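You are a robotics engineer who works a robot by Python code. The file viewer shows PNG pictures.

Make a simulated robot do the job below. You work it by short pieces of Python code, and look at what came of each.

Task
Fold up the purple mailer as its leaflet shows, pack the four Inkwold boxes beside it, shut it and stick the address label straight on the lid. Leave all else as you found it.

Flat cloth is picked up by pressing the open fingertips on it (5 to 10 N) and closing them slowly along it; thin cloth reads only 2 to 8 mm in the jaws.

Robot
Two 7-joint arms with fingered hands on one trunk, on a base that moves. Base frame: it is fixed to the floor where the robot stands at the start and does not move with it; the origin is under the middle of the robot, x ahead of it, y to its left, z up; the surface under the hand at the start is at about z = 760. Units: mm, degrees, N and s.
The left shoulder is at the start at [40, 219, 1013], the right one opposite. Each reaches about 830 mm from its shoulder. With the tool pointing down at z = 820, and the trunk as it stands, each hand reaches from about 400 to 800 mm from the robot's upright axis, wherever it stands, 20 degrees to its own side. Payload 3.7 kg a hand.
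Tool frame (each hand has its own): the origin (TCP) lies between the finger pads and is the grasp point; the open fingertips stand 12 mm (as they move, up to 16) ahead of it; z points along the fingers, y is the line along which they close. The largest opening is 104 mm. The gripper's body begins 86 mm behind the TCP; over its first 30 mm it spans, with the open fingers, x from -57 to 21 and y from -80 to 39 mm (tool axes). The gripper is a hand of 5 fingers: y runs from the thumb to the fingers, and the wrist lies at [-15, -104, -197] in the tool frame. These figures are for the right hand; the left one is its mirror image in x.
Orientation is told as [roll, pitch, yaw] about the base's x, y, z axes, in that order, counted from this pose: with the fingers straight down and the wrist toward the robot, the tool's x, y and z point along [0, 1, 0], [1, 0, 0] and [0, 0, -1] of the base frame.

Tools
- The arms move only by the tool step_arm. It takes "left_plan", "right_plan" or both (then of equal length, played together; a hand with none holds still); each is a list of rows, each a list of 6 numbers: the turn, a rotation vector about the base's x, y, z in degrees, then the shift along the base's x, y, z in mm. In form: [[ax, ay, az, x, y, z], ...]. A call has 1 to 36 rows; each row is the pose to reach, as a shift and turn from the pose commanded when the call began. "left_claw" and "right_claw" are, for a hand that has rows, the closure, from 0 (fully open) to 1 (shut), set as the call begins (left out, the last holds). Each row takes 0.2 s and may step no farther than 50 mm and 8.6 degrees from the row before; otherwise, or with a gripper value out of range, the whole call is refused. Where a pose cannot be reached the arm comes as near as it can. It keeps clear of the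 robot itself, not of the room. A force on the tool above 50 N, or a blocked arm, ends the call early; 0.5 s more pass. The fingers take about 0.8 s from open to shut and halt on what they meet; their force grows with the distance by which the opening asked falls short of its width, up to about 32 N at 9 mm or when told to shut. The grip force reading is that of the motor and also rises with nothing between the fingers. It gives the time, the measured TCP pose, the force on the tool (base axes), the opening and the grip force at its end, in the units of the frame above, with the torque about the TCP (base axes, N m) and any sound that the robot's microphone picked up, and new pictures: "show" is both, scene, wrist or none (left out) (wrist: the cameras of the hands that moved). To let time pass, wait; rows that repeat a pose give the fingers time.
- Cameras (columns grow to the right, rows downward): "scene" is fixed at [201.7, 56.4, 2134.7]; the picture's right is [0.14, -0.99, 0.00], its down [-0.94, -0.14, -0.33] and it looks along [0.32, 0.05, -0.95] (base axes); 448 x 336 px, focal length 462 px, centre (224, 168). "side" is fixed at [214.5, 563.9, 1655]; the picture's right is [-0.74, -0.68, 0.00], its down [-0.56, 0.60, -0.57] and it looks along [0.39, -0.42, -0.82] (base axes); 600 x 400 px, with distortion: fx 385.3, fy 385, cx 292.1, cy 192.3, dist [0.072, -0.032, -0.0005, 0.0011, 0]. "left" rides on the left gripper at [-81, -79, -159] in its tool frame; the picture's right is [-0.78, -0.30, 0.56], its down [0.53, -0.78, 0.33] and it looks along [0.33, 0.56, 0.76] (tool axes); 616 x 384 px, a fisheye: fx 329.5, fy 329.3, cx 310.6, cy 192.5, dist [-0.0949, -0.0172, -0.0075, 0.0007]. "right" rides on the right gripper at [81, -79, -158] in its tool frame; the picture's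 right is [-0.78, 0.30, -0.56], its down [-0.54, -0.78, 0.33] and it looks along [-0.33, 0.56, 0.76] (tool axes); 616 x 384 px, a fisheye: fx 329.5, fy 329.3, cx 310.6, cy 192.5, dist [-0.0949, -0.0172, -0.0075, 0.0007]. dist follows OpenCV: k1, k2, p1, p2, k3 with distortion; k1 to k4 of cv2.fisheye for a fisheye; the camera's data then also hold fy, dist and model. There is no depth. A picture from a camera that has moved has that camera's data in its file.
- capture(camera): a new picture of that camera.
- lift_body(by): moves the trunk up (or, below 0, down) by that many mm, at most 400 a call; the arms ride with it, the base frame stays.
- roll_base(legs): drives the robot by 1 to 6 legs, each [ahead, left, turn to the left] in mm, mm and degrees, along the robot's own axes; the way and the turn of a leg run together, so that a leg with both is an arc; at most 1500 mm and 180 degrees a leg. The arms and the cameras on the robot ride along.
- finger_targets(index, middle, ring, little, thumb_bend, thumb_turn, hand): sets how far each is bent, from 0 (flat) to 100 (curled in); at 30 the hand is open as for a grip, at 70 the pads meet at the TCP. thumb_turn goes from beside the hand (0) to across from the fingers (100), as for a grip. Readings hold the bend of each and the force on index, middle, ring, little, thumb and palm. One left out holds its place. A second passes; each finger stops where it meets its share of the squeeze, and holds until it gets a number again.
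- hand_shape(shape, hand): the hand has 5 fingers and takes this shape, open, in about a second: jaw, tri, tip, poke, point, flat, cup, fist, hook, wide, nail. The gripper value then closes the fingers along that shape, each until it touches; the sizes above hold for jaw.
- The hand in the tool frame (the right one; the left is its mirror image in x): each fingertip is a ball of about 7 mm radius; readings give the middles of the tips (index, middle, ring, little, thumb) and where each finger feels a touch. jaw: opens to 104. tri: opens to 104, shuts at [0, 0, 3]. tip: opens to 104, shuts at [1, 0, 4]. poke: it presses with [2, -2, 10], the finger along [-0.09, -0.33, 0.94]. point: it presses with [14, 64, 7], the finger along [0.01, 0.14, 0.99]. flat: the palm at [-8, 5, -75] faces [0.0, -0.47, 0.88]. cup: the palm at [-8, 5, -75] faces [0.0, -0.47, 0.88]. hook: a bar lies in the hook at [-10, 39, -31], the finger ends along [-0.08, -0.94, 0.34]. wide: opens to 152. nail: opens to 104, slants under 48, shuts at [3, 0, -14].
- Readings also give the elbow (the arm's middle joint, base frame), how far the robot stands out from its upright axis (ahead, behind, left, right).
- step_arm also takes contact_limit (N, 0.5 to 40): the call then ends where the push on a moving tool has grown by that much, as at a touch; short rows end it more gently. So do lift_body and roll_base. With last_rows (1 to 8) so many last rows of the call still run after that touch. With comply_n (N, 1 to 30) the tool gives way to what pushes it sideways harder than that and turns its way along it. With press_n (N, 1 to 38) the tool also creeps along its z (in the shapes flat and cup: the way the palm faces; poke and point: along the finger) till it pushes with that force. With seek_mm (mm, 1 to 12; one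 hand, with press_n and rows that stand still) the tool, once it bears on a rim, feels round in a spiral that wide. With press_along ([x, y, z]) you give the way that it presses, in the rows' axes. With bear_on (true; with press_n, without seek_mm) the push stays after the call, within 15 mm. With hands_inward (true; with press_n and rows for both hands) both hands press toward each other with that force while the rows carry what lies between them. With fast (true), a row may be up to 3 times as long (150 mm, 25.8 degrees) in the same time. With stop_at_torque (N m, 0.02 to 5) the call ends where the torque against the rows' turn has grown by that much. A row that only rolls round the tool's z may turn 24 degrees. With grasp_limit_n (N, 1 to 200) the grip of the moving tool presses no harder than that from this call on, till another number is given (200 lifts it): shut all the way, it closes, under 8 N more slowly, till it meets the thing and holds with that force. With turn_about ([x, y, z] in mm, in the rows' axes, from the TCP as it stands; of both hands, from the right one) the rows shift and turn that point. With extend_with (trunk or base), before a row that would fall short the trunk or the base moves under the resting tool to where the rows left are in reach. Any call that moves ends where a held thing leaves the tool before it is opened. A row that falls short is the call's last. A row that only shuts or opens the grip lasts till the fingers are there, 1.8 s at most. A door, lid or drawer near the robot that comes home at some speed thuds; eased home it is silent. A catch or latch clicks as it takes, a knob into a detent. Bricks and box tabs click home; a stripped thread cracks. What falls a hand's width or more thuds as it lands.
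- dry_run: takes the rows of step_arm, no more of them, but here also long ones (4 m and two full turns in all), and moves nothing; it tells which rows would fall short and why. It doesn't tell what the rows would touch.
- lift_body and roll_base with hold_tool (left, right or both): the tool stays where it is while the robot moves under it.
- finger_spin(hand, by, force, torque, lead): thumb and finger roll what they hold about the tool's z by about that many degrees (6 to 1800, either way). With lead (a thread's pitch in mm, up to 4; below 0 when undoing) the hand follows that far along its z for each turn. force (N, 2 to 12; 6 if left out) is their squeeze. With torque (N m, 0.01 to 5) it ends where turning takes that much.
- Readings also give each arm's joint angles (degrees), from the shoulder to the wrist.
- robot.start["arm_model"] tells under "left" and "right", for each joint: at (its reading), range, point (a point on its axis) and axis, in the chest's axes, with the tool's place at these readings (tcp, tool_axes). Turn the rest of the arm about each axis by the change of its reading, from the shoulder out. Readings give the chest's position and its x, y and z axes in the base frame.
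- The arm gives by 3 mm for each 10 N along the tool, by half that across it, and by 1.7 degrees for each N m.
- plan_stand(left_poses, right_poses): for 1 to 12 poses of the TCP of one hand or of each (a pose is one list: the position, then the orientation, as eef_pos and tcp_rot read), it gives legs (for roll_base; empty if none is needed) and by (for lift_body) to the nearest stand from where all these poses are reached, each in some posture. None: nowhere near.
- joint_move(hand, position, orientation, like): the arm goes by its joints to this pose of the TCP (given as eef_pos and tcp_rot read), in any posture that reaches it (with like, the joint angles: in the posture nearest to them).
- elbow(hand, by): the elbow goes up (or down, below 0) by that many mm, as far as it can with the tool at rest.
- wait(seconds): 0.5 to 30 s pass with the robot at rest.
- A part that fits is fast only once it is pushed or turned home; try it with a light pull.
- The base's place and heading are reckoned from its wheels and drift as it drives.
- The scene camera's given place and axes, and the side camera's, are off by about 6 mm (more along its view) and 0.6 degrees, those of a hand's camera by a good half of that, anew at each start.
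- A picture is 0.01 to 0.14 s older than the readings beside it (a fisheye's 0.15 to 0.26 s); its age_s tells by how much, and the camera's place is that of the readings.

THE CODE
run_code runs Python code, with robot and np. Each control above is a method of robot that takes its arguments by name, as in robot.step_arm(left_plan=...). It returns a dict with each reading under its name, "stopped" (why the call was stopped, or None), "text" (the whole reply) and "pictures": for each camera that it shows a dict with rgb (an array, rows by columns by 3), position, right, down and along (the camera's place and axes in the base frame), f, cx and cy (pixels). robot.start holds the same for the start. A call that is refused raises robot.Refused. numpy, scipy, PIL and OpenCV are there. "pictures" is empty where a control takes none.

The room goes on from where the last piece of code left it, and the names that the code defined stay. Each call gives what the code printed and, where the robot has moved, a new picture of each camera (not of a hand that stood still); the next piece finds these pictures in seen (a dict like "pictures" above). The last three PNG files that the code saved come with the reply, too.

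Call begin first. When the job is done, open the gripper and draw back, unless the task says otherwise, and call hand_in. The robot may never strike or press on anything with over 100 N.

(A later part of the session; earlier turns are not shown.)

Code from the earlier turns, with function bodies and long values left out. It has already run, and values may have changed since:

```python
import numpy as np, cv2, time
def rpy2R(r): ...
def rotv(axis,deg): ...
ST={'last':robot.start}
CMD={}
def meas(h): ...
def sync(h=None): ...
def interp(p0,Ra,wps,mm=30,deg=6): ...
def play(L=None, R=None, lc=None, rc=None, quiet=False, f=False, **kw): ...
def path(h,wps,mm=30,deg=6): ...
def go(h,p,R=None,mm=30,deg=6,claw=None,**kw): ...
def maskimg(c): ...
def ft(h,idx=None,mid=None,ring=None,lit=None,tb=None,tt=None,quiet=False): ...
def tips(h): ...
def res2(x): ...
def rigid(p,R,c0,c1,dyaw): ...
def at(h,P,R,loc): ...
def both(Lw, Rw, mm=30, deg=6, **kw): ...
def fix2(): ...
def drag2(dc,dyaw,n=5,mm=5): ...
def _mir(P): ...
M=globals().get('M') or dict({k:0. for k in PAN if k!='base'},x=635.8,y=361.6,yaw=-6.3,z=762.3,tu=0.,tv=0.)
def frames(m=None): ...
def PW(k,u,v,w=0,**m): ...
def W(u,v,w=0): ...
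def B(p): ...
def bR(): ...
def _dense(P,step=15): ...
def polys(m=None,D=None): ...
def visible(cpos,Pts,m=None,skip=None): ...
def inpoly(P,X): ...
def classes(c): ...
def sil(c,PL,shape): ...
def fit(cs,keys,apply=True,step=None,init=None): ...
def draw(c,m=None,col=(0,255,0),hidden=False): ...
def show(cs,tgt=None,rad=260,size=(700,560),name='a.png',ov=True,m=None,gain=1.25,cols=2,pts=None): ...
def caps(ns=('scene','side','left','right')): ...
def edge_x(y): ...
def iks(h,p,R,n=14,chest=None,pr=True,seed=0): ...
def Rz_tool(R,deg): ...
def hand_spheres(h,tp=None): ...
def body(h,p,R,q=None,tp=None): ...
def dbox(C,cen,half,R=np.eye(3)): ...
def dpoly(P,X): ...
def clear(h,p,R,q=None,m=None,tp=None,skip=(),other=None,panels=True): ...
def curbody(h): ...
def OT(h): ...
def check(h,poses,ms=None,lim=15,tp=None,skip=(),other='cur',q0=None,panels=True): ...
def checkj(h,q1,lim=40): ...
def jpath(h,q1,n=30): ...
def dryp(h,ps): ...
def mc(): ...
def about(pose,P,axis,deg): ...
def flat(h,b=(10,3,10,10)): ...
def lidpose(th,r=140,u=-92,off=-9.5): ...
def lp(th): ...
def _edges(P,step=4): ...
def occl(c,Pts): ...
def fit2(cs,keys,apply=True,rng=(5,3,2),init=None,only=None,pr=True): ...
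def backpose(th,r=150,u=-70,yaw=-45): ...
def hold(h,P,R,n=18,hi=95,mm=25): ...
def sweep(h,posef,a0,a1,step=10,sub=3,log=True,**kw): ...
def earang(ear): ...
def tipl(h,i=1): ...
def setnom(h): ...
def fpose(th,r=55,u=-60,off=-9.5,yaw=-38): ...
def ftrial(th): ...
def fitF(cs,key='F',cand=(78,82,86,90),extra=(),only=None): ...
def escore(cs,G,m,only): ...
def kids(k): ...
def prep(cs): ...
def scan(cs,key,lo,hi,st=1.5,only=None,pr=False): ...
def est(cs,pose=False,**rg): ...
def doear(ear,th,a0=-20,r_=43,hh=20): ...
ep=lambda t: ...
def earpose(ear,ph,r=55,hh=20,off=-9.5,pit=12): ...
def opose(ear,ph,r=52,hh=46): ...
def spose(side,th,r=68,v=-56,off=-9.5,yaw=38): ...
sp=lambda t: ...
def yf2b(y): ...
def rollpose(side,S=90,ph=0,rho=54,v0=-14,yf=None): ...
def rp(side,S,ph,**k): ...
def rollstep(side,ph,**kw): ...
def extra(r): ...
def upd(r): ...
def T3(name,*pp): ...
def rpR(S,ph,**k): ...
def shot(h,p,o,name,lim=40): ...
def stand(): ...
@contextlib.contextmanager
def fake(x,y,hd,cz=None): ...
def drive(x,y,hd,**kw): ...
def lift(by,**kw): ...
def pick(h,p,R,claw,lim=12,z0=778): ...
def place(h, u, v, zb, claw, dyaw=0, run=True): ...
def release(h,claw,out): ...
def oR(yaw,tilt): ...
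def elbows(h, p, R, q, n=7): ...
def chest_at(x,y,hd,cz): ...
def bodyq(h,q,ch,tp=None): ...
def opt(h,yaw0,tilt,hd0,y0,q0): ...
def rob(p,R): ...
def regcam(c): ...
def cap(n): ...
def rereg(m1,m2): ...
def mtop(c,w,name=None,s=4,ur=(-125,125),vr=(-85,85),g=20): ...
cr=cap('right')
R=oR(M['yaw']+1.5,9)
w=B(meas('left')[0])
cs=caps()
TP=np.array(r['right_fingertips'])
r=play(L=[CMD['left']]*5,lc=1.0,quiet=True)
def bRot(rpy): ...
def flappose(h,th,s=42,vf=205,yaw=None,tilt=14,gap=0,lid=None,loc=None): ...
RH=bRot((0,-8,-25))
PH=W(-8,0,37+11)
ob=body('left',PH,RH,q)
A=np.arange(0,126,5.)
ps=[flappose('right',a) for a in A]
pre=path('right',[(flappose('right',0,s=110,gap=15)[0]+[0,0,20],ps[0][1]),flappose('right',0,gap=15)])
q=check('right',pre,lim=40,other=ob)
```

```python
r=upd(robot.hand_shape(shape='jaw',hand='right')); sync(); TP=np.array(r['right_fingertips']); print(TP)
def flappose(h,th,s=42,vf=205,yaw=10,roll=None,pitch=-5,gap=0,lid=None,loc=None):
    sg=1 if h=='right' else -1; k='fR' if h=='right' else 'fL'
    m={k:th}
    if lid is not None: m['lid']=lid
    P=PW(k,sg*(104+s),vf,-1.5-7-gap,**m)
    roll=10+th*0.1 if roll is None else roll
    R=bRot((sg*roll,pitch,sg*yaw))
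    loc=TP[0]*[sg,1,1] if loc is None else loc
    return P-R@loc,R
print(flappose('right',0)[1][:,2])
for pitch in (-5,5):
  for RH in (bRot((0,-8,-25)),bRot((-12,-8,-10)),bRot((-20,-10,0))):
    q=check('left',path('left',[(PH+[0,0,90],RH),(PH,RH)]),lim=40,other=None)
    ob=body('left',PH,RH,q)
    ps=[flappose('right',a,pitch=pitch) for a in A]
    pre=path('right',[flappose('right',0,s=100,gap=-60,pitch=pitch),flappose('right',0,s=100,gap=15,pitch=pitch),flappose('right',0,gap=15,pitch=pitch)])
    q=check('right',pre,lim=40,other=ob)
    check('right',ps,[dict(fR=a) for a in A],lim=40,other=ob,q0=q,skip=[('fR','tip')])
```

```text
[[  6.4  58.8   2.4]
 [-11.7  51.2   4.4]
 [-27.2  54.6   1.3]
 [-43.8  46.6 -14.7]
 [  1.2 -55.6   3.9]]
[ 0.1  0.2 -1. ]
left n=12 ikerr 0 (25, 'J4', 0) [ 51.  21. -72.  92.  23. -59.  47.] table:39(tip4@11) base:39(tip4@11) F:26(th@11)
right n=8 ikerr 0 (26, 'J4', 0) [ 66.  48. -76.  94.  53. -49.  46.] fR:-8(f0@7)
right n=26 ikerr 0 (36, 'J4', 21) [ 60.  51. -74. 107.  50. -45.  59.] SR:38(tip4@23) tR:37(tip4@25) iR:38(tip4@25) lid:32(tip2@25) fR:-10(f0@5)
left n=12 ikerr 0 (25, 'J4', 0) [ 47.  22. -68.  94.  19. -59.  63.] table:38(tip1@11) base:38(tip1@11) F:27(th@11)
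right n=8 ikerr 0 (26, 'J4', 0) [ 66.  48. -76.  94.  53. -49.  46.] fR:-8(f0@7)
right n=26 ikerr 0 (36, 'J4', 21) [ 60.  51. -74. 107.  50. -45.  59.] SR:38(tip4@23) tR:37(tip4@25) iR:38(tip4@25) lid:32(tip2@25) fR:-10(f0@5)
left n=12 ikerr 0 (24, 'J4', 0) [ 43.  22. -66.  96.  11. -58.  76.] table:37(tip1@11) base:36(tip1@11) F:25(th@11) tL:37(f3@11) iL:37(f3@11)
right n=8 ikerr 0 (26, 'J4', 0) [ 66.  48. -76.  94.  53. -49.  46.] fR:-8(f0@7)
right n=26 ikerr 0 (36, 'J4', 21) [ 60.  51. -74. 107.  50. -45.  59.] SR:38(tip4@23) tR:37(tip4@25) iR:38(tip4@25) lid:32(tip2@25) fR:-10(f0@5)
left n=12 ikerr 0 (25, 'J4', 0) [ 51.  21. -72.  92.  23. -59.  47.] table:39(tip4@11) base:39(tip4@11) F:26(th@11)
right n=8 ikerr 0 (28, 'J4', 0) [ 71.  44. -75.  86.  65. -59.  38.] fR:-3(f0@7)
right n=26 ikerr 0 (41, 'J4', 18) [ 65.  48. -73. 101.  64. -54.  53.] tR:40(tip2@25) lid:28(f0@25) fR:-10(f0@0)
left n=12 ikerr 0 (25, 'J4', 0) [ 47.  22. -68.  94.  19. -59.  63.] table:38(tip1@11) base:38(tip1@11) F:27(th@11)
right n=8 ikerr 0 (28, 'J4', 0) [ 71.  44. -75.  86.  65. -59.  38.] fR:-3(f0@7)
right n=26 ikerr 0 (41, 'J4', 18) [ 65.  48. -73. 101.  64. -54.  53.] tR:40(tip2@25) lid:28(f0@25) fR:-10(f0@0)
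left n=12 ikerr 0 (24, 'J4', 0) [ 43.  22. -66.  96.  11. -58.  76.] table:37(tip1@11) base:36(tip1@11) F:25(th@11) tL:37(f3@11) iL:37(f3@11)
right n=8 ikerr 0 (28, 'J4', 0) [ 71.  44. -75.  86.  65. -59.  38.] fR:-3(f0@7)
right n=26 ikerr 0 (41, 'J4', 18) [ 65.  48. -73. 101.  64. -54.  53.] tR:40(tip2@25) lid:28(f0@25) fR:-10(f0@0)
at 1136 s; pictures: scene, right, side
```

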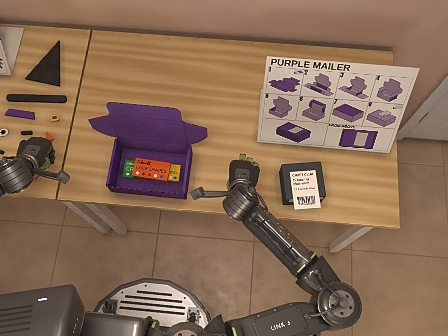

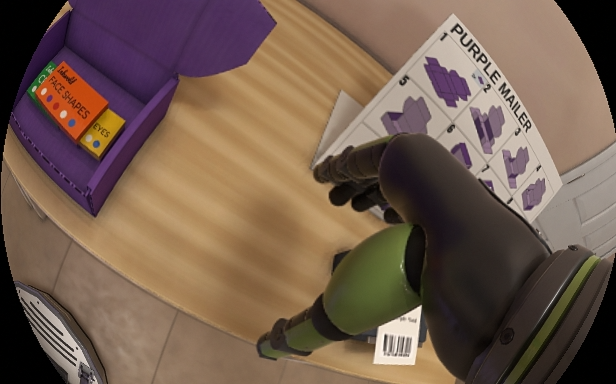

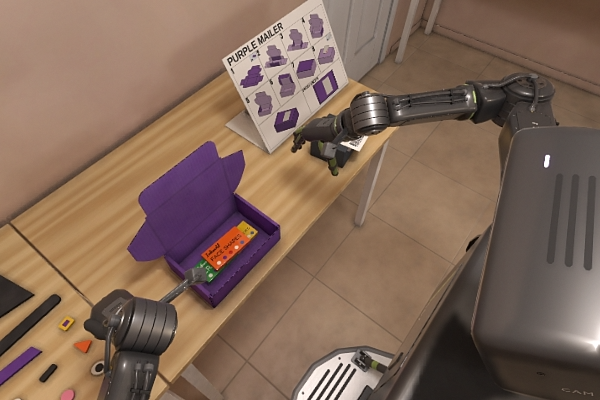

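```python
for i in range(2): r=ft('right',58,54,50,45,25,100,quiet=True)
r=ST['last']; sync(); TP=np.array(r['right_fingertips']); print(TP,r['right_bend'])
def flappose(h,th,s=42,vf=205,gap=0,lid=None,loc=None,y0=5,y1=-25,r0=12,r1=20,p0=5,p1=0):
    sg=1 if h=='right' else -1; k='fR' if h=='right' else 'fL'
    m={k:th}
    if lid is not None: m['lid']=lid
    P=PW(k,sg*(104+s),vf,-1.5-7-gap,**m); t=th/120
    R=bRot((sg*(r0+(r1-r0)*t),p0+(p1-p0)*t,sg*(y0+(y1-y0)*t*t)))
    loc=TP[0]*[sg,1,1] if loc is None else loc
    return P-R@loc,R
RH=bRot((-8,-8,-15))
q=check('left',path('left',[(PH+[0,0,90],RH),(PH,RH)]),lim=40,other=None); ob=body('left',PH,RH,q)
for kw in (dict(),dict(p0=10,r1=25),dict(y1=-15,r1=28,p1=-5),dict(y1=-35)):
    ps=[flappose('right',a,**kw) for a in A]
    pre=path('right',[flappose('right',0,s=100,gap=-60,**kw),flappose('right',0,s=100,gap=15,**kw),flappose('right',0,gap=15,**kw)])
    q=check('right',pre,lim=40,other=ob)
    check('right',ps,[dict(fR=a) for a in A],lim=40,other=ob,q0=q,skip=[('fR','tip0')])
    print([ '%.0f%s'%clear('right',*p,None,dict(fR=a),skip=[('fR','tip0')])['fR'] for a,p in list(zip(A,ps))[::3]])
```

```text
[[  7.7  32.7   6.9]
 [-11.1  27.6   3.7]
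 [-27.5  33.6  -0.2]
 [-42.3  40.6 -12.4]
 [  1.  -63.2  -0.9]] [48.0, 54.0, 50.0, 45.0, 33.0, 97.0]
left n=12 ikerr 0 (25, 'J4', 0) [ 49.  21. -69.  93.  21. -59.  57.] table:38(tip1@11) base:38(tip1@11) F:27(th@11)
right n=8 ikerr 0 (29, 'J4', 0) [ 71.  40. -74.  80.  65. -59.  42.] fR:13(palm@7)
right n=26 ikerr 0 (33, 'J6', 25) [ 62.  35. -73. 107.  29. -82. 103.] lid:27(f0@25) fR:-3(tip1@0)
['-3tip1', '2tip1', '4f0', '4f0', '4f0', '4f0', '3f0', '3f0', '3f0']
right n=8 ikerr 0 (31, 'J4', 0) [ 73.  37. -74.  75.  69. -63.  38.] fR:13(tip1@7)
right n=26 ikerr 0 (35, 'J4', 22) [ 59.  38. -72. 109.  26. -77. 105.] lid:29(f0@25) fR:-3(tip1@0)
['-3tip1', '1tip1', '4f0', '4f0', '4f0', '4f0', '4f0', '4f0', '4f0']
right n=8 ikerr 0 (29, 'J4', 0) [ 71.  40. -74.  80.  65. -59.  42.] fR:13(palm@7)
right n=26 ikerr 0 (33, 'J4', 25) [ 54.  43. -68. 111.  24. -63.  96.] lid:28(f0@25) fR:-3(tip1@0)
['-3tip1', '2tip1', '4f0', '4f0', '4f0', '4f0', '4f0', '4f0', '4f0']
right n=8 ikerr 0 (29, 'J4', 0) [ 71.  40. -74.  80.  65. -59.  42.] fR:13(palm@7)
right n=26 ikerr 0 (23, 'J6', 25) [ 63.  30. -74. 105.  26. -92. 112.] lid:31(f0@25) fR:-3(tip1@0) other:33(tip4@25)
['-3tip1', '1tip1', '4f0', '4f0', '4f0', '4f0', '4f0', '4f0', '4f0']
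at 1138 s; pictures: scene, right, side
```

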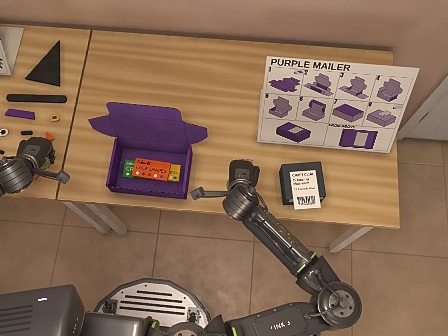

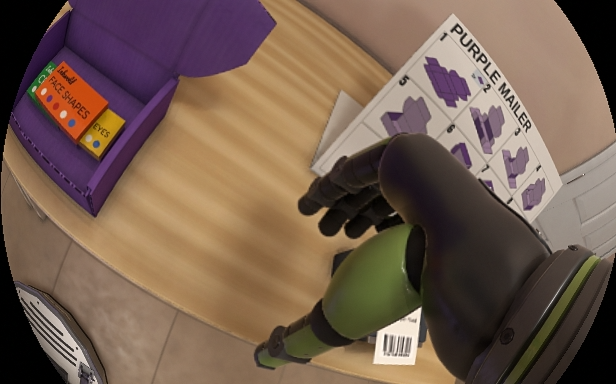

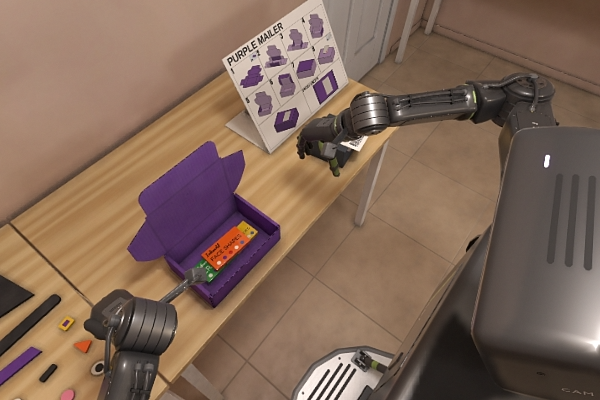

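```python
for i in range(2): r=ft('right',57,50,46,42,25,100,quiet=True)
r=ST['last']; sync(); TP=np.array(r['right_fingertips']); print(TP,r['right_bend'])
KW=dict(y1=-18,r1=27,p1=-4)
def press_hold(h,P,R,n=15,hi=90):
    ps=path(h,[(P+[0,0,hi],R),(P+[0,0,10],R)],mm=25); check(h,ps,lim=20); play(**{h[0].upper():ps},quiet=True)
    go(h,P-[0,0,8],R,mm=2,contact_limit=2.5,quiet=True)
    r=play(**{h[0].upper():[CMD[h]]*8},press_n=n,bear_on=True,press_along=[0,0,-1],f=True); print(B(meas(h)[0])); return r
press_hold('left',PH,RH,15)
pre=path('right',[flappose('right',0,s=100,gap=-60,**KW),flappose('right',0,s=100,gap=15,**KW),flappose('right',0,gap=15,**KW)],mm=20)
check('right',pre,lim=30); play(R=pre)
robot.wait(seconds=.5); cs=caps(); show(cs,tgt=W(90,50,120),rad=200,pts=tips('right'))
```

```text
[[  7.   34.2   6.9]
 [-11.8  33.3   4.1]
 [-27.1  38.7   0.5]
 [-41.5  44.4 -12.7]
 [  1.  -63.2  -0.9]] [47.0, 50.0, 46.0, 43.0, 33.0, 97.0]
left n=15 ikerr 0 (25, 'J4', 0) [ 49.  22. -69.  94.  22. -61.  57.] 
t=1146.0 stop=stopped in row 7 (left hand): the force on the tool changed by as much as was asked; the commanded pose now lies on the row's line, as far along as the tool got
  L p=[615.6 342.4 812.8] rpy=[ -7.9  -7.8 -14.2] F=[-0.1 -0.4  0.4] w=0.1 g=12.5
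  >> left joints allow a turn about the tool's z of: [40.0, -110.0]
  >> stopped in row 7 (left hand): the force on the tool changed by as much as was asked; the commanded pose now lies on the row's line, as far along as the tool got
t=1147.8 stop=None
  L p=[617.3 342.6 810.4] rpy=[ -7.8  -8.6 -14.4] F=[ 0.8  1.1 14.2] w=0.1 g=12.0
    ff=[ 0.1 16.1  0.   0.   0.   0.1] bend=[ 71.  72. 100. 100.  70. 100.] q=[ 48.4  21.3 -69.4  93.2  20.1 -59.3  57.6]
  >> left joints allow a turn about the tool's z of: [40.0, -110.0]
[-6.8  1.2 48.1]
right n=12 ikerr 0 (27, 'J4', 0) [ 71.  40. -74.  81.  64. -59.  42.] fR:12(palm@11)
t=1150.5 stop=None
  R p=[694.5 180.8 897.7] rpy=[12.   4.8  5.6] F=[0.4 0.9 0.2] w=82.2 g=0.0
  >> right joints allow a turn about the tool's z of: [100.0, -80.0]
at 1151 s; pictures: scene, right, left, side, a.png
```

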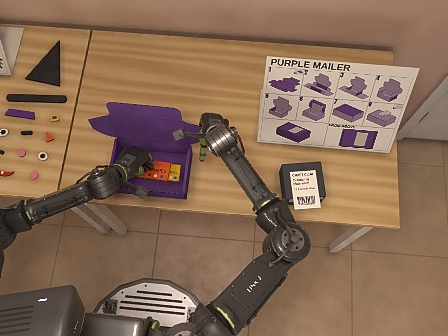

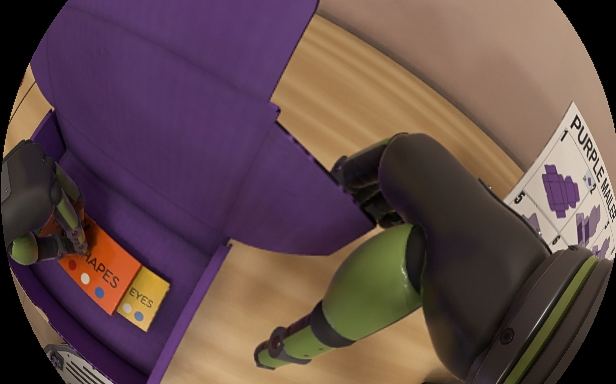

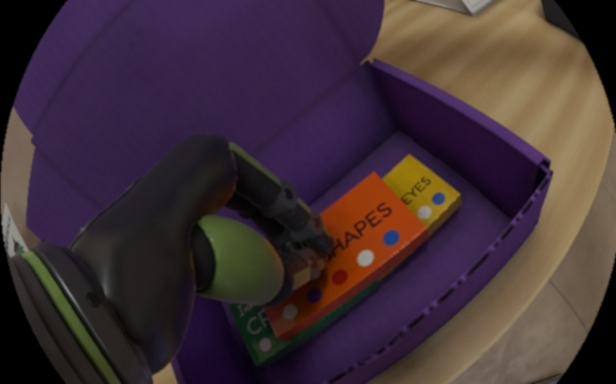

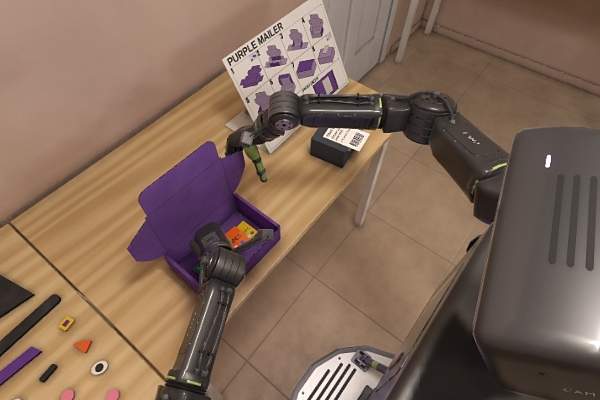

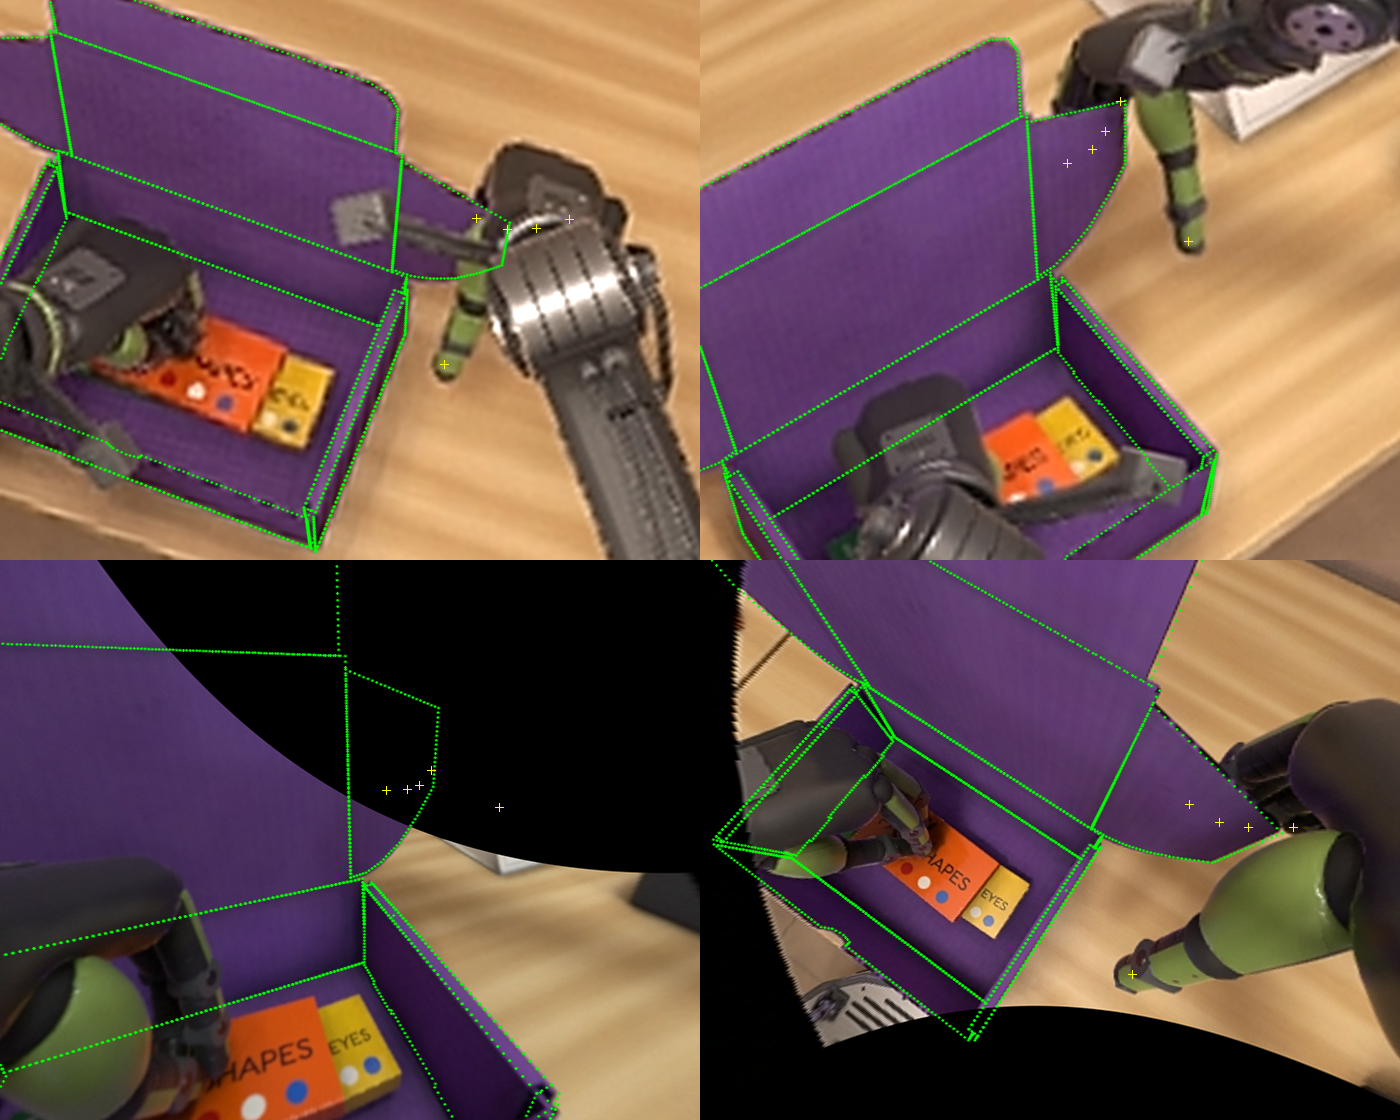

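```python
def fsweep(h,a0,a1,step=15,**kw):
    k='fR' if h=='right' else 'fL'; a=a0
    while abs(a-a1)>1e-6:
        b=a+np.clip(a1-a,-step,step)
        ps=[flappose(h,x,**kw) for x in np.linspace(a,b,4)[1:]]
        ps=interp(*CMD[h],ps,mm=8,deg=4)
        r=play(**{h[0].upper():ps},quiet=True); a=b
        cs=caps(('scene','side',h))
        m=dict(M); scan(cs,'lid',M['lid']-12,M['lid']+14,only=['lid','tuck']); scan(cs,k,max(-5,M[k]-10),M[k]+step+15)
        F=np.array(r[h+'_contact_force'])@bR()
        print('cmd %.0f flap %.1f lid %.1f F(uvw)'%(a,M[k],M['lid']),np.round(F,1),'ff',r[h+'_finger forces'],'tip',r[h+'_fingertips'][0],'hold',r[OT(h)+'_contact_force'])
        if r['stopped']: break
    return cs
LID0=M['lid']; FL=dict(KW,lid=LID0)
go('right',*flappose('right',0,**FL),mm=5,quiet=True)
cs=fsweep('right',0,60,**FL)
show(cs,tgt=W(90,50,120),rad=200,pts=tips('right'))
```

```text
cmd 15 flap 10.0 lid 4.8 F(uvw) [0.5 1.1 0.1] ff [0.0, 1.0, 0.0, 0.0, 0.0, 0.1] tip [6.1, 38.5, 6.2] hold [-0.6, 0.6, 14.1]
cmd 30 flap 16.5 lid 7.8 F(uvw) [0.6 1.6 1. ] ff [0.0, 1.8, 0.1, 0.0, 0.0, 0.0] tip [6.0, 39.4, 5.7] hold [-0.5, 0.4, 14.9]
cmd 45 flap 24.5 lid 12.3 F(uvw) [1.7 1.9 0. ] ff [0.0, 2.4, 0.0, 0.1, 0.0, 0.1] tip [5.6, 41.0, 5.6] hold [-1.4, 1.7, 14.5]
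cmd 60 flap 34.0 lid 15.3 F(uvw) [ 2.5  1.4 -0.5] ff [0.1, 3.0, 0.1, 0.1, 0.0, 0.0] tip [4.7, 42.1, 4.1] hold [-0.5, 0.2, 14.0]
at 1158 s; pictures: scene, right, side, a.png
```

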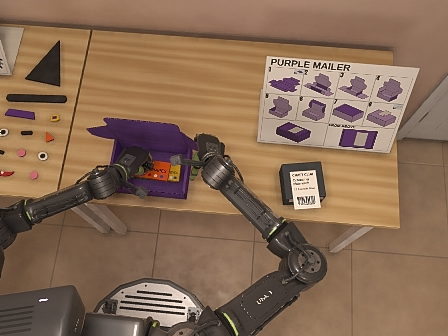

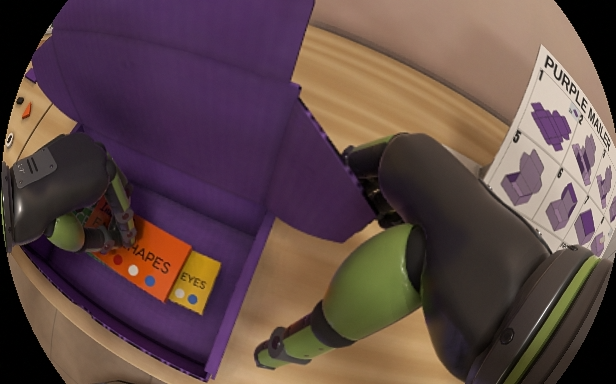

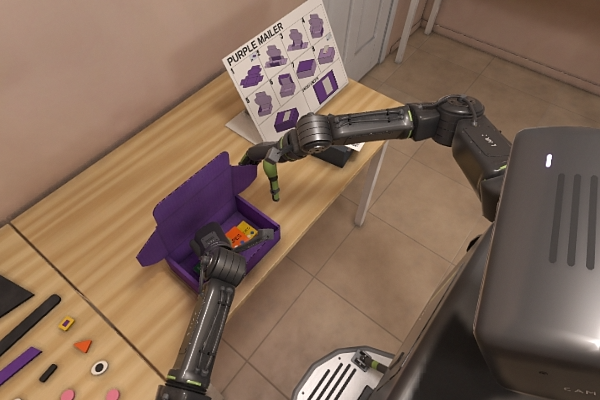

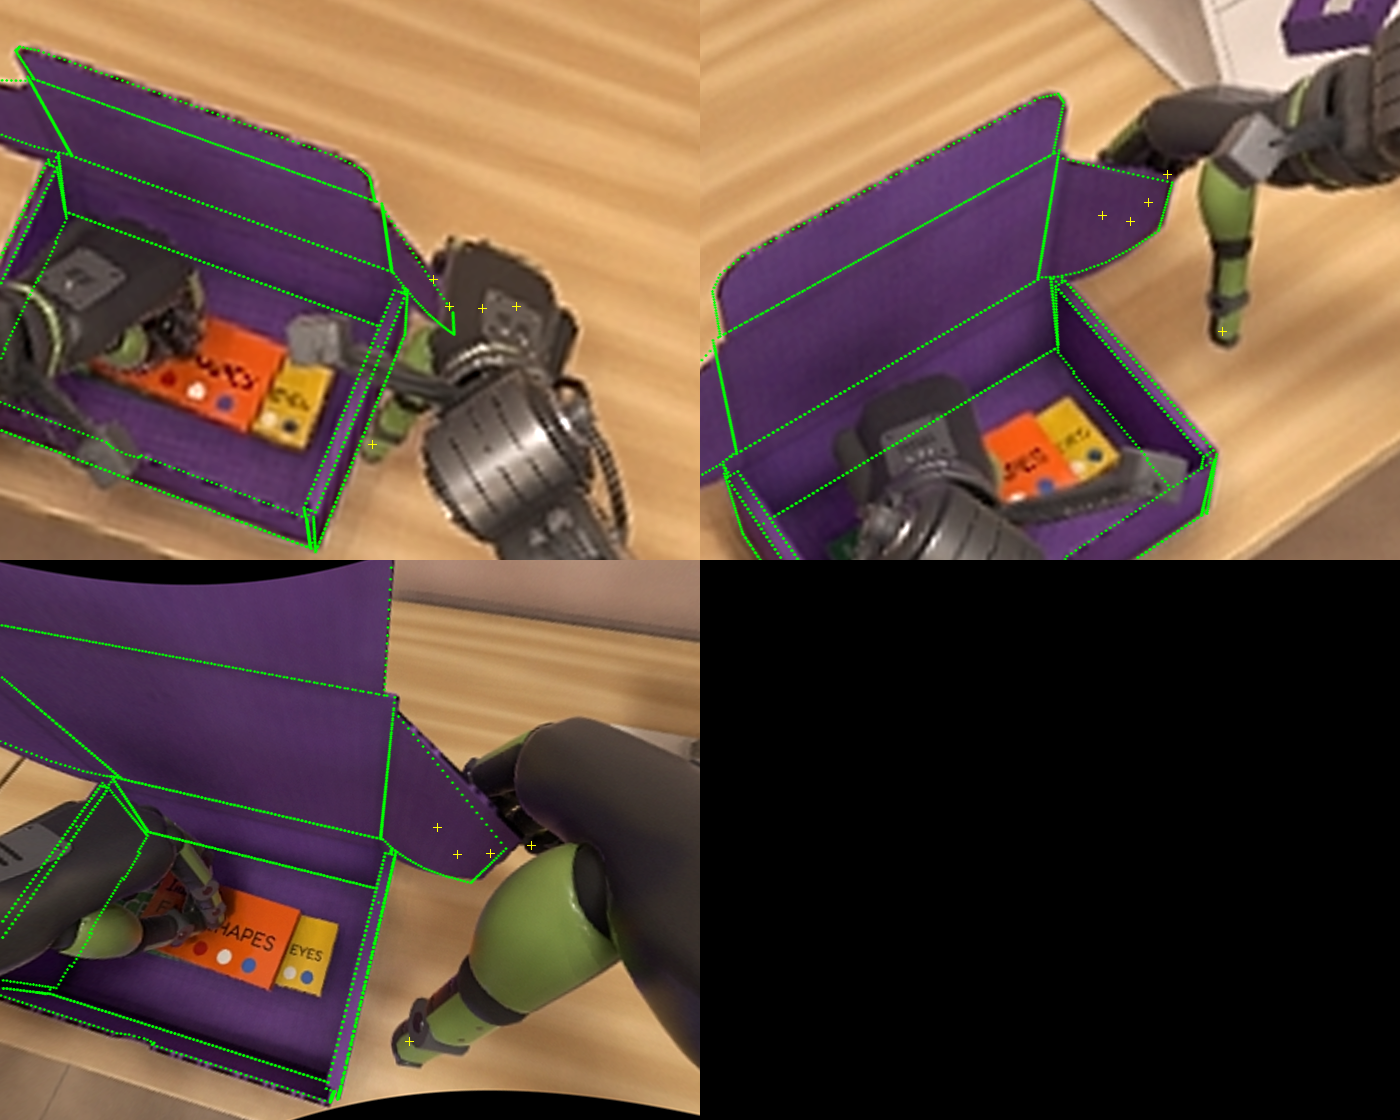

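```python
def onpanel(k,P,**m):
    R,t=frames(m)[k]; return (np.array(P)-t)@R
print(np.round(onpanel('fR',tips('right')),1))
r=ST['last']; loc=np.array(r['right_fingertips'][0])
FL=dict(KW,lid=LID0+6,loc=loc)
a0=min(np.arange(20,80,1.),key=lambda a:np.linalg.norm(flappose('right',a,**FL)[0]-CMD['right'][0])); print(a0,flappose('right',a0,**FL)[0]-CMD['right'][0])
cs=fsweep('right',a0,90,**FL)
print(np.round(onpanel('fR',tips('right')),1))
show(cs,tgt=W(90,50,120),rad=200,pts=tips('right'))
```

```text
[[136.3 211.1  -8.9]
 [153.6 206.7  -7.8]
 [164.9 204.6 -22.3]
 [176.2 211.2 -37.9]
 [197.4 230.8  74.8]]
44.0 [-4.5 -6.5 -3.6]
cmd 59 flap 36.0 lid 19.8 F(uvw) [0.1 2.6 1. ] ff [0.2, 2.2, 0.1, 0.0, 0.0, 0.0] tip [4.4, 45.1, 4.5] hold [-0.2, 0.9, 14.5]
cmd 74 flap 53.0 lid 16.8 F(uvw) [2.6 1.5 1.2] ff [2.1, 0.7, 0.1, 0.1, 0.1, 0.0] tip [4.5, 47.1, 3.3] hold [-0.7, 0.8, 14.8]
cmd 89 flap 71.5 lid 15.3 F(uvw) [ 4.9  0.2 -0.2] ff [4.1, 0.0, 0.0, 0.1, 0.0, 0.0] tip [3.6, 48.1, 3.0] hold [-0.9, 1.2, 15.0]
cmd 90 flap 72.0 lid 15.3 F(uvw) [ 4.1 -0.2  0.9] ff [4.1, 0.0, 0.1, 0.0, 0.0, 0.0] tip [3.6, 48.1, 3.0] hold [-0.2, 0.9, 13.1]
[[135.6 207.9  -3.7]
 [154.1 202.9  -8.6]
 [157.9 200.1 -25.5]
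 [160.2 206.2 -44.8]
 [236.2 223.8  41.5]]
at 1162 s; pictures: scene, right, side, a.png
```

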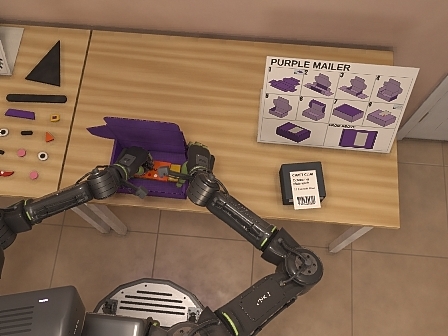

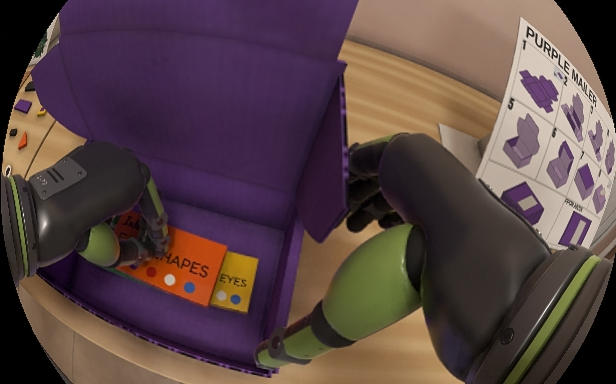

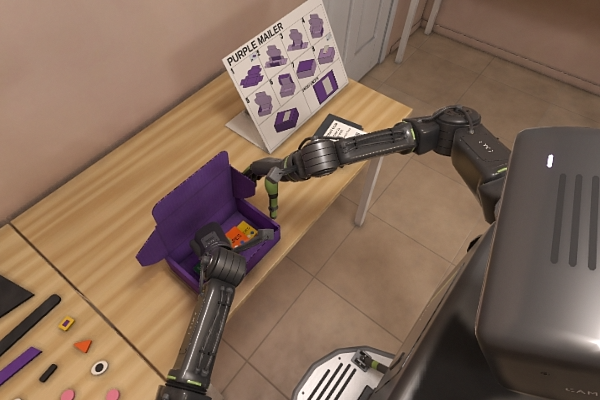

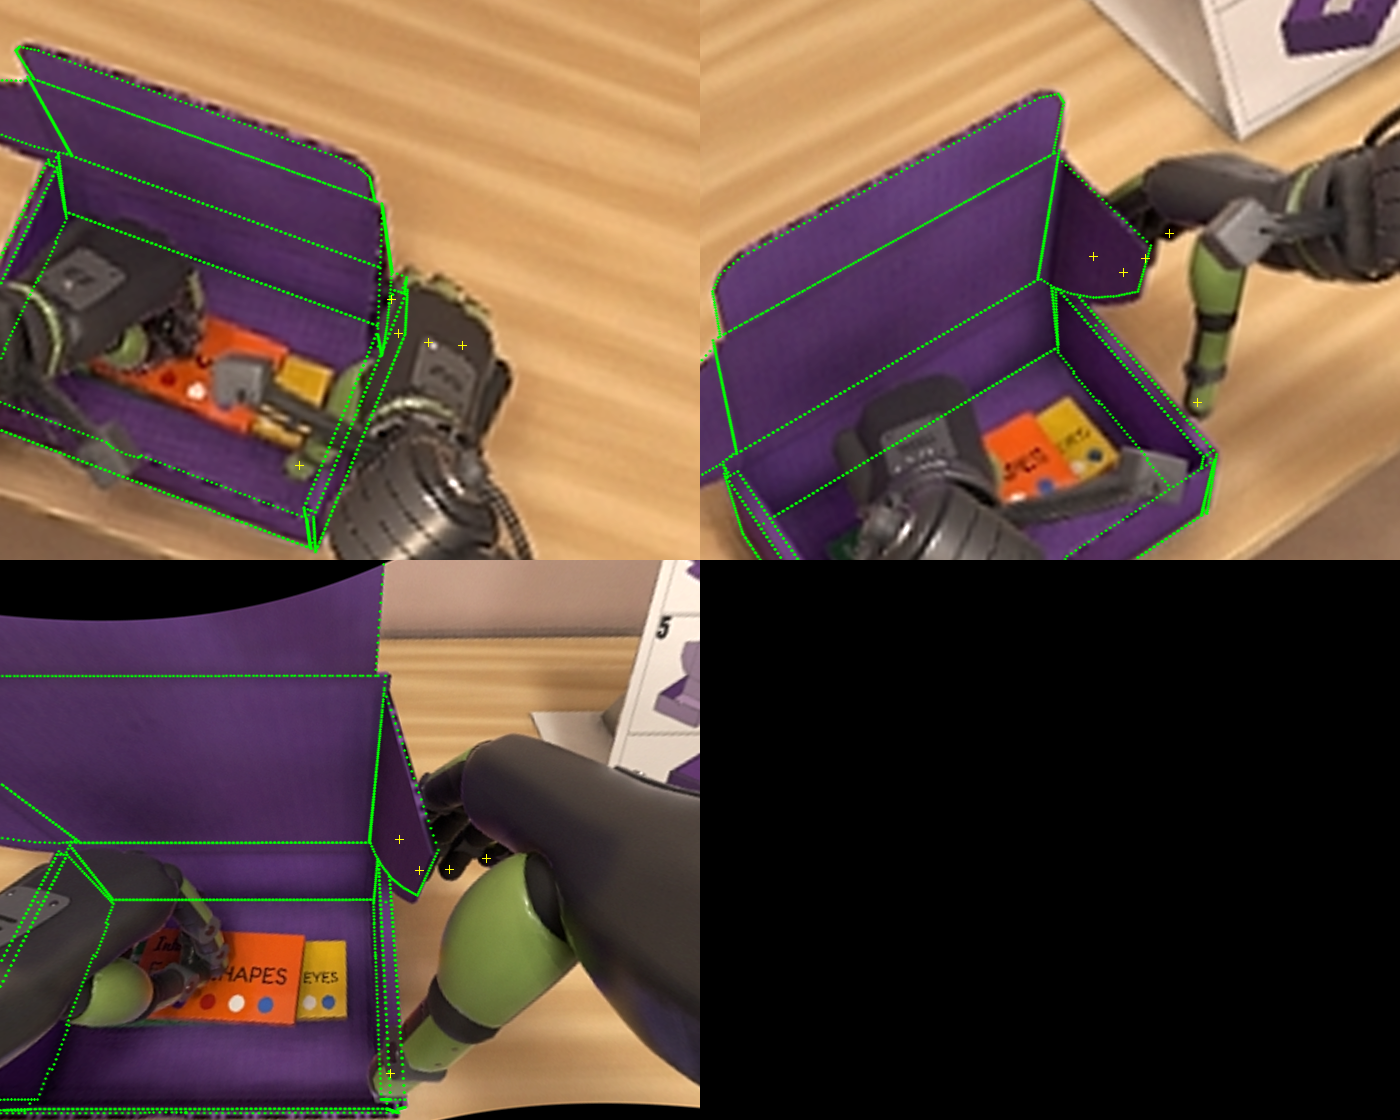

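```python
AA=np.arange(90,146,5.)
check('right',[flappose('right',a,**FL) for a in AA],[dict(fR=a-17) for a in AA],lim=50,skip=[('fR','tip')])
cs=fsweep('right',90,120,step=10,**FL)
print(np.round(onpanel('fR',tips('right')),1))
show(cs,tgt=W(90,50,120),rad=200,pts=tips('right'))
```

```text
right n=12 ikerr 0 (31, 'J4', 5) [ 52.  34. -69. 111.  13. -77. 109.] F:45(tip4@6) eBR:38(tip2@8) SR:36(tip2@7) tR:35(tip2@9) iR:36(tip2@9) lid:12(f0@11) fR:-9(f0@10) tuck:40(f0@11) other:22(flange@11)
cmd 100 flap 87.5 lid 15.3 F(uvw) [4.6 0.4 2.5] ff [3.8, 0.0, 0.0, 0.1, 0.0, 0.0] tip [3.6, 48.1, 3.0] hold [-0.1, 1.4, 14.3]
cmd 110 flap 104.5 lid 13.8 F(uvw) [ 3.9 -0.4  1. ] ff [4.5, 0.0, 0.0, 0.1, 0.1, 0.0] tip [2.7, 49.3, 3.2] hold [-0.2, 1.2, 15.0]
cmd 120 flap 120.0 lid 10.8 F(uvw) [ 4.1 -0.7 -0.3] ff [4.5, 0.1, 0.1, 0.0, 0.0, 0.1] tip [2.7, 49.3, 3.2] hold [-0.4, 1.2, 14.3]
[[135.6 204.3 -10.1]
 [147.9 197.3 -24.2]
 [140.3 193.8 -39.6]
 [131.  199.5 -56.8]
 [245.2 206.9 -35.7]]
at 1165 s; pictures: scene, right, side, a.png
```

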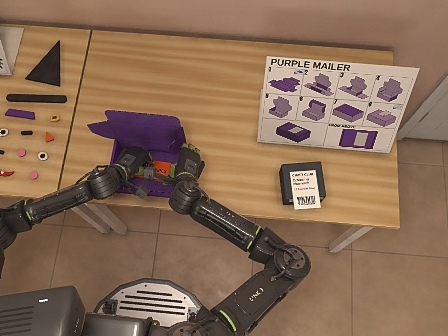

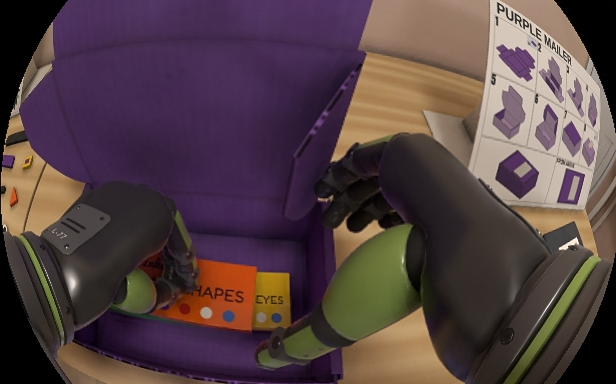

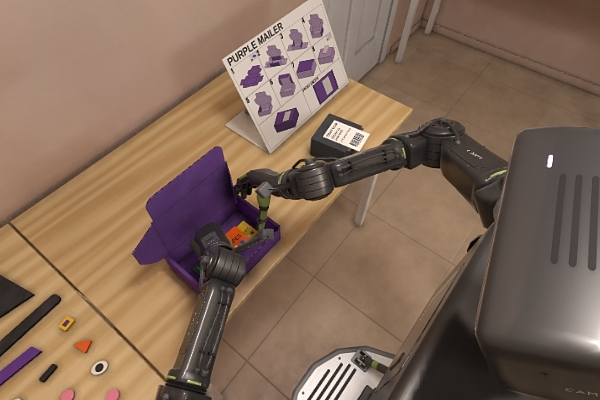

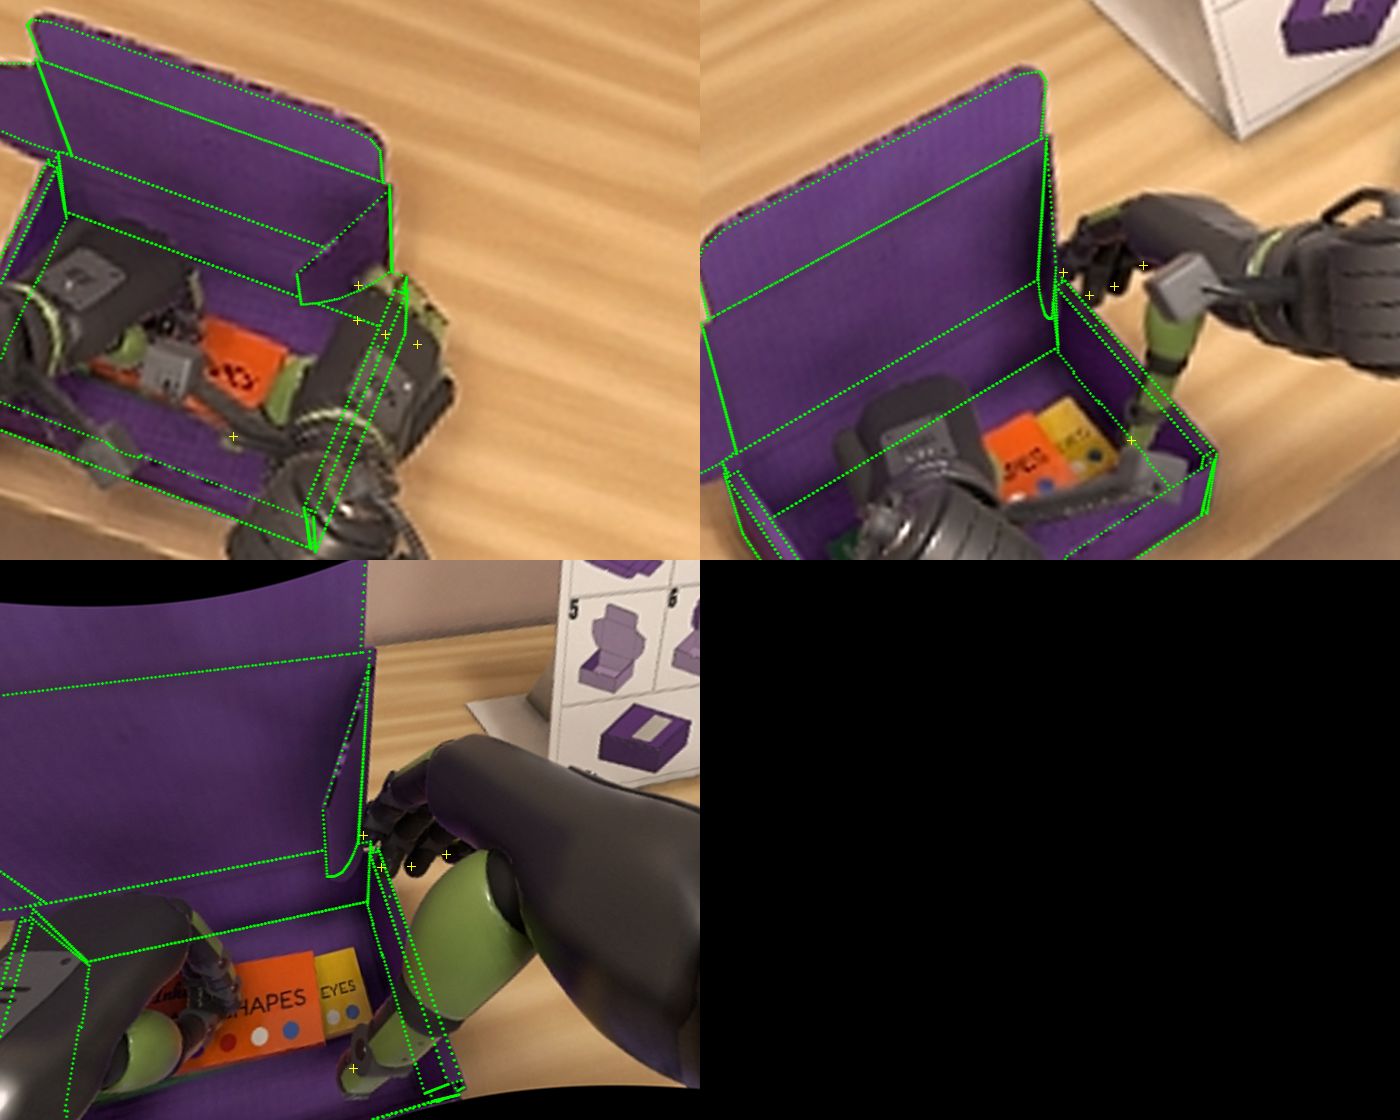

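```python
ps=interp(*CMD['right'],[flappose('right',a,**FL) for a in np.arange(115,64,-5)]+[flappose('right',65,gap=15,**FL)],mm=8,deg=4)
r=play(R=ps,f=True)
robot.wait(seconds=1); cs=caps(('scene','side','right')); est(cs,lid=(0,20),fR=(60,110))
show(cs,tgt=W(90,50,120),rad=200,pts=tips('right'))
```

```text
t=1168.0 stop=None
  R p=[626.9 187.3 891.5] rpy=[20.3 -0.2 -1.2] F=[-1.3  1.   0.1] w=95.7 g=0.0
    ff=[0.  0.  0.  0.  0.  0.1] bend=[40. 50. 46. 43. 34. 97.] q=[ 61.4  52.1 -71.5 104.8  49.7 -54.   66.7]
  >> right joints allow a turn about the tool's z of: [140.0, -30.0]
fit2 lid=9.7 fR=76.5 n 1811 med 0.32
at 1169 s; pictures: scene, right, side, a.png
```

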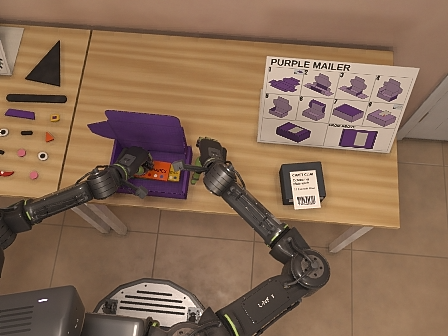

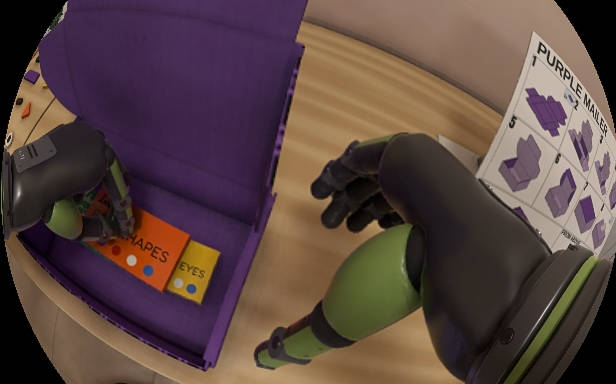

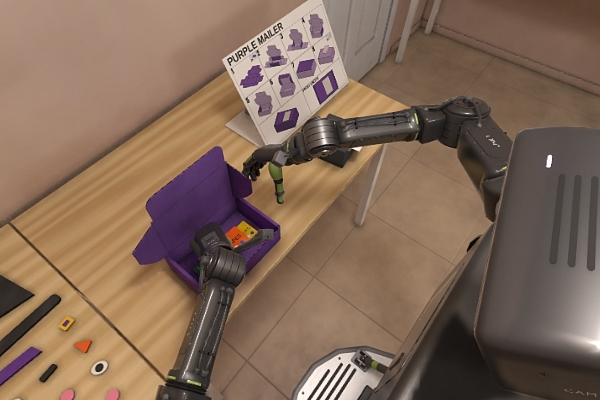

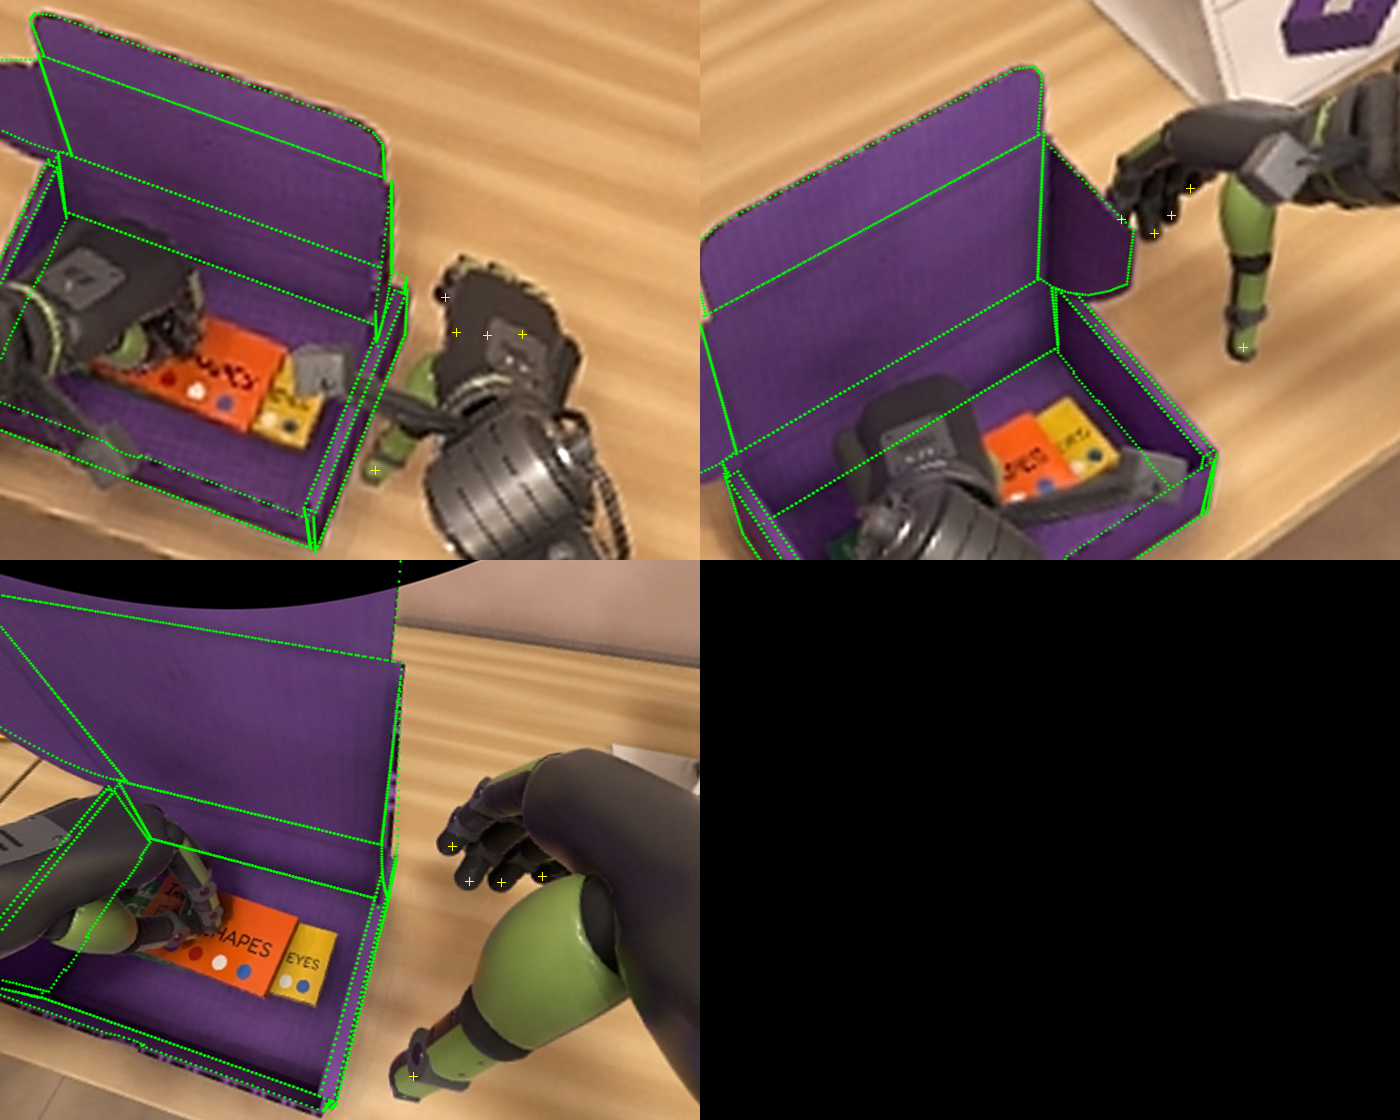

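```python
def overfold(h,a0,a1,**kw):
    k='fR' if h=='right' else 'fL'
    ps=interp(*CMD[h],[flappose(h,a,**kw) for a in np.linspace(a0,a1,int(abs(a1-a0)/5)+2)],mm=8,deg=4)
    r=play(**{h[0].upper():ps},quiet=True); robot.wait(seconds=.5)
    cs=caps(('scene','side',h)); scan(cs,'lid',-8,22,only=['lid','tuck']); scan(cs,k,a1-25,a1+20); fit2(cs,['lid',k],rng=(3,2))
    print(np.round(np.array(r[h+'_contact_force'])@bR(),1),np.round(onpanel(k,tips(h))[:2],1)); return cs
def backoff(h,a0,a1=68,**kw):
    k='fR' if h=='right' else 'fL'
    ps=interp(*CMD[h],[flappose(h,a,**kw) for a in np.arange(a0-5,a1-1,-5)]+[flappose(h,a1,gap=15,**kw)],mm=8,deg=4)
    play(**{h[0].upper():ps},quiet=True); robot.wait(seconds=1); cs=caps(('scene','side',h)); est(cs,lid=(-8,20),**{k:(60,115)}); return cs
cs=overfold('right',75,128,**FL)
show(cs,tgt=W(90,50,120),rad=160,pts=tips('right'),name='b.png')
cs=backoff('right',128,**FL)
show(cs,tgt=W(90,50,120),rad=160,pts=tips('right'))
```

```text
fit2 lid=7.6 fR=126.9 n 1018 med 0.40
[ 3.8 -1.9  0.7] [[140.  206.2 -12.5]
 [152.7 195.9 -26.9]]
fit2 lid=8.0 fR=84.3 n 1843 med 0.36
at 1177 s; pictures: scene, side, b.png, a.png
```

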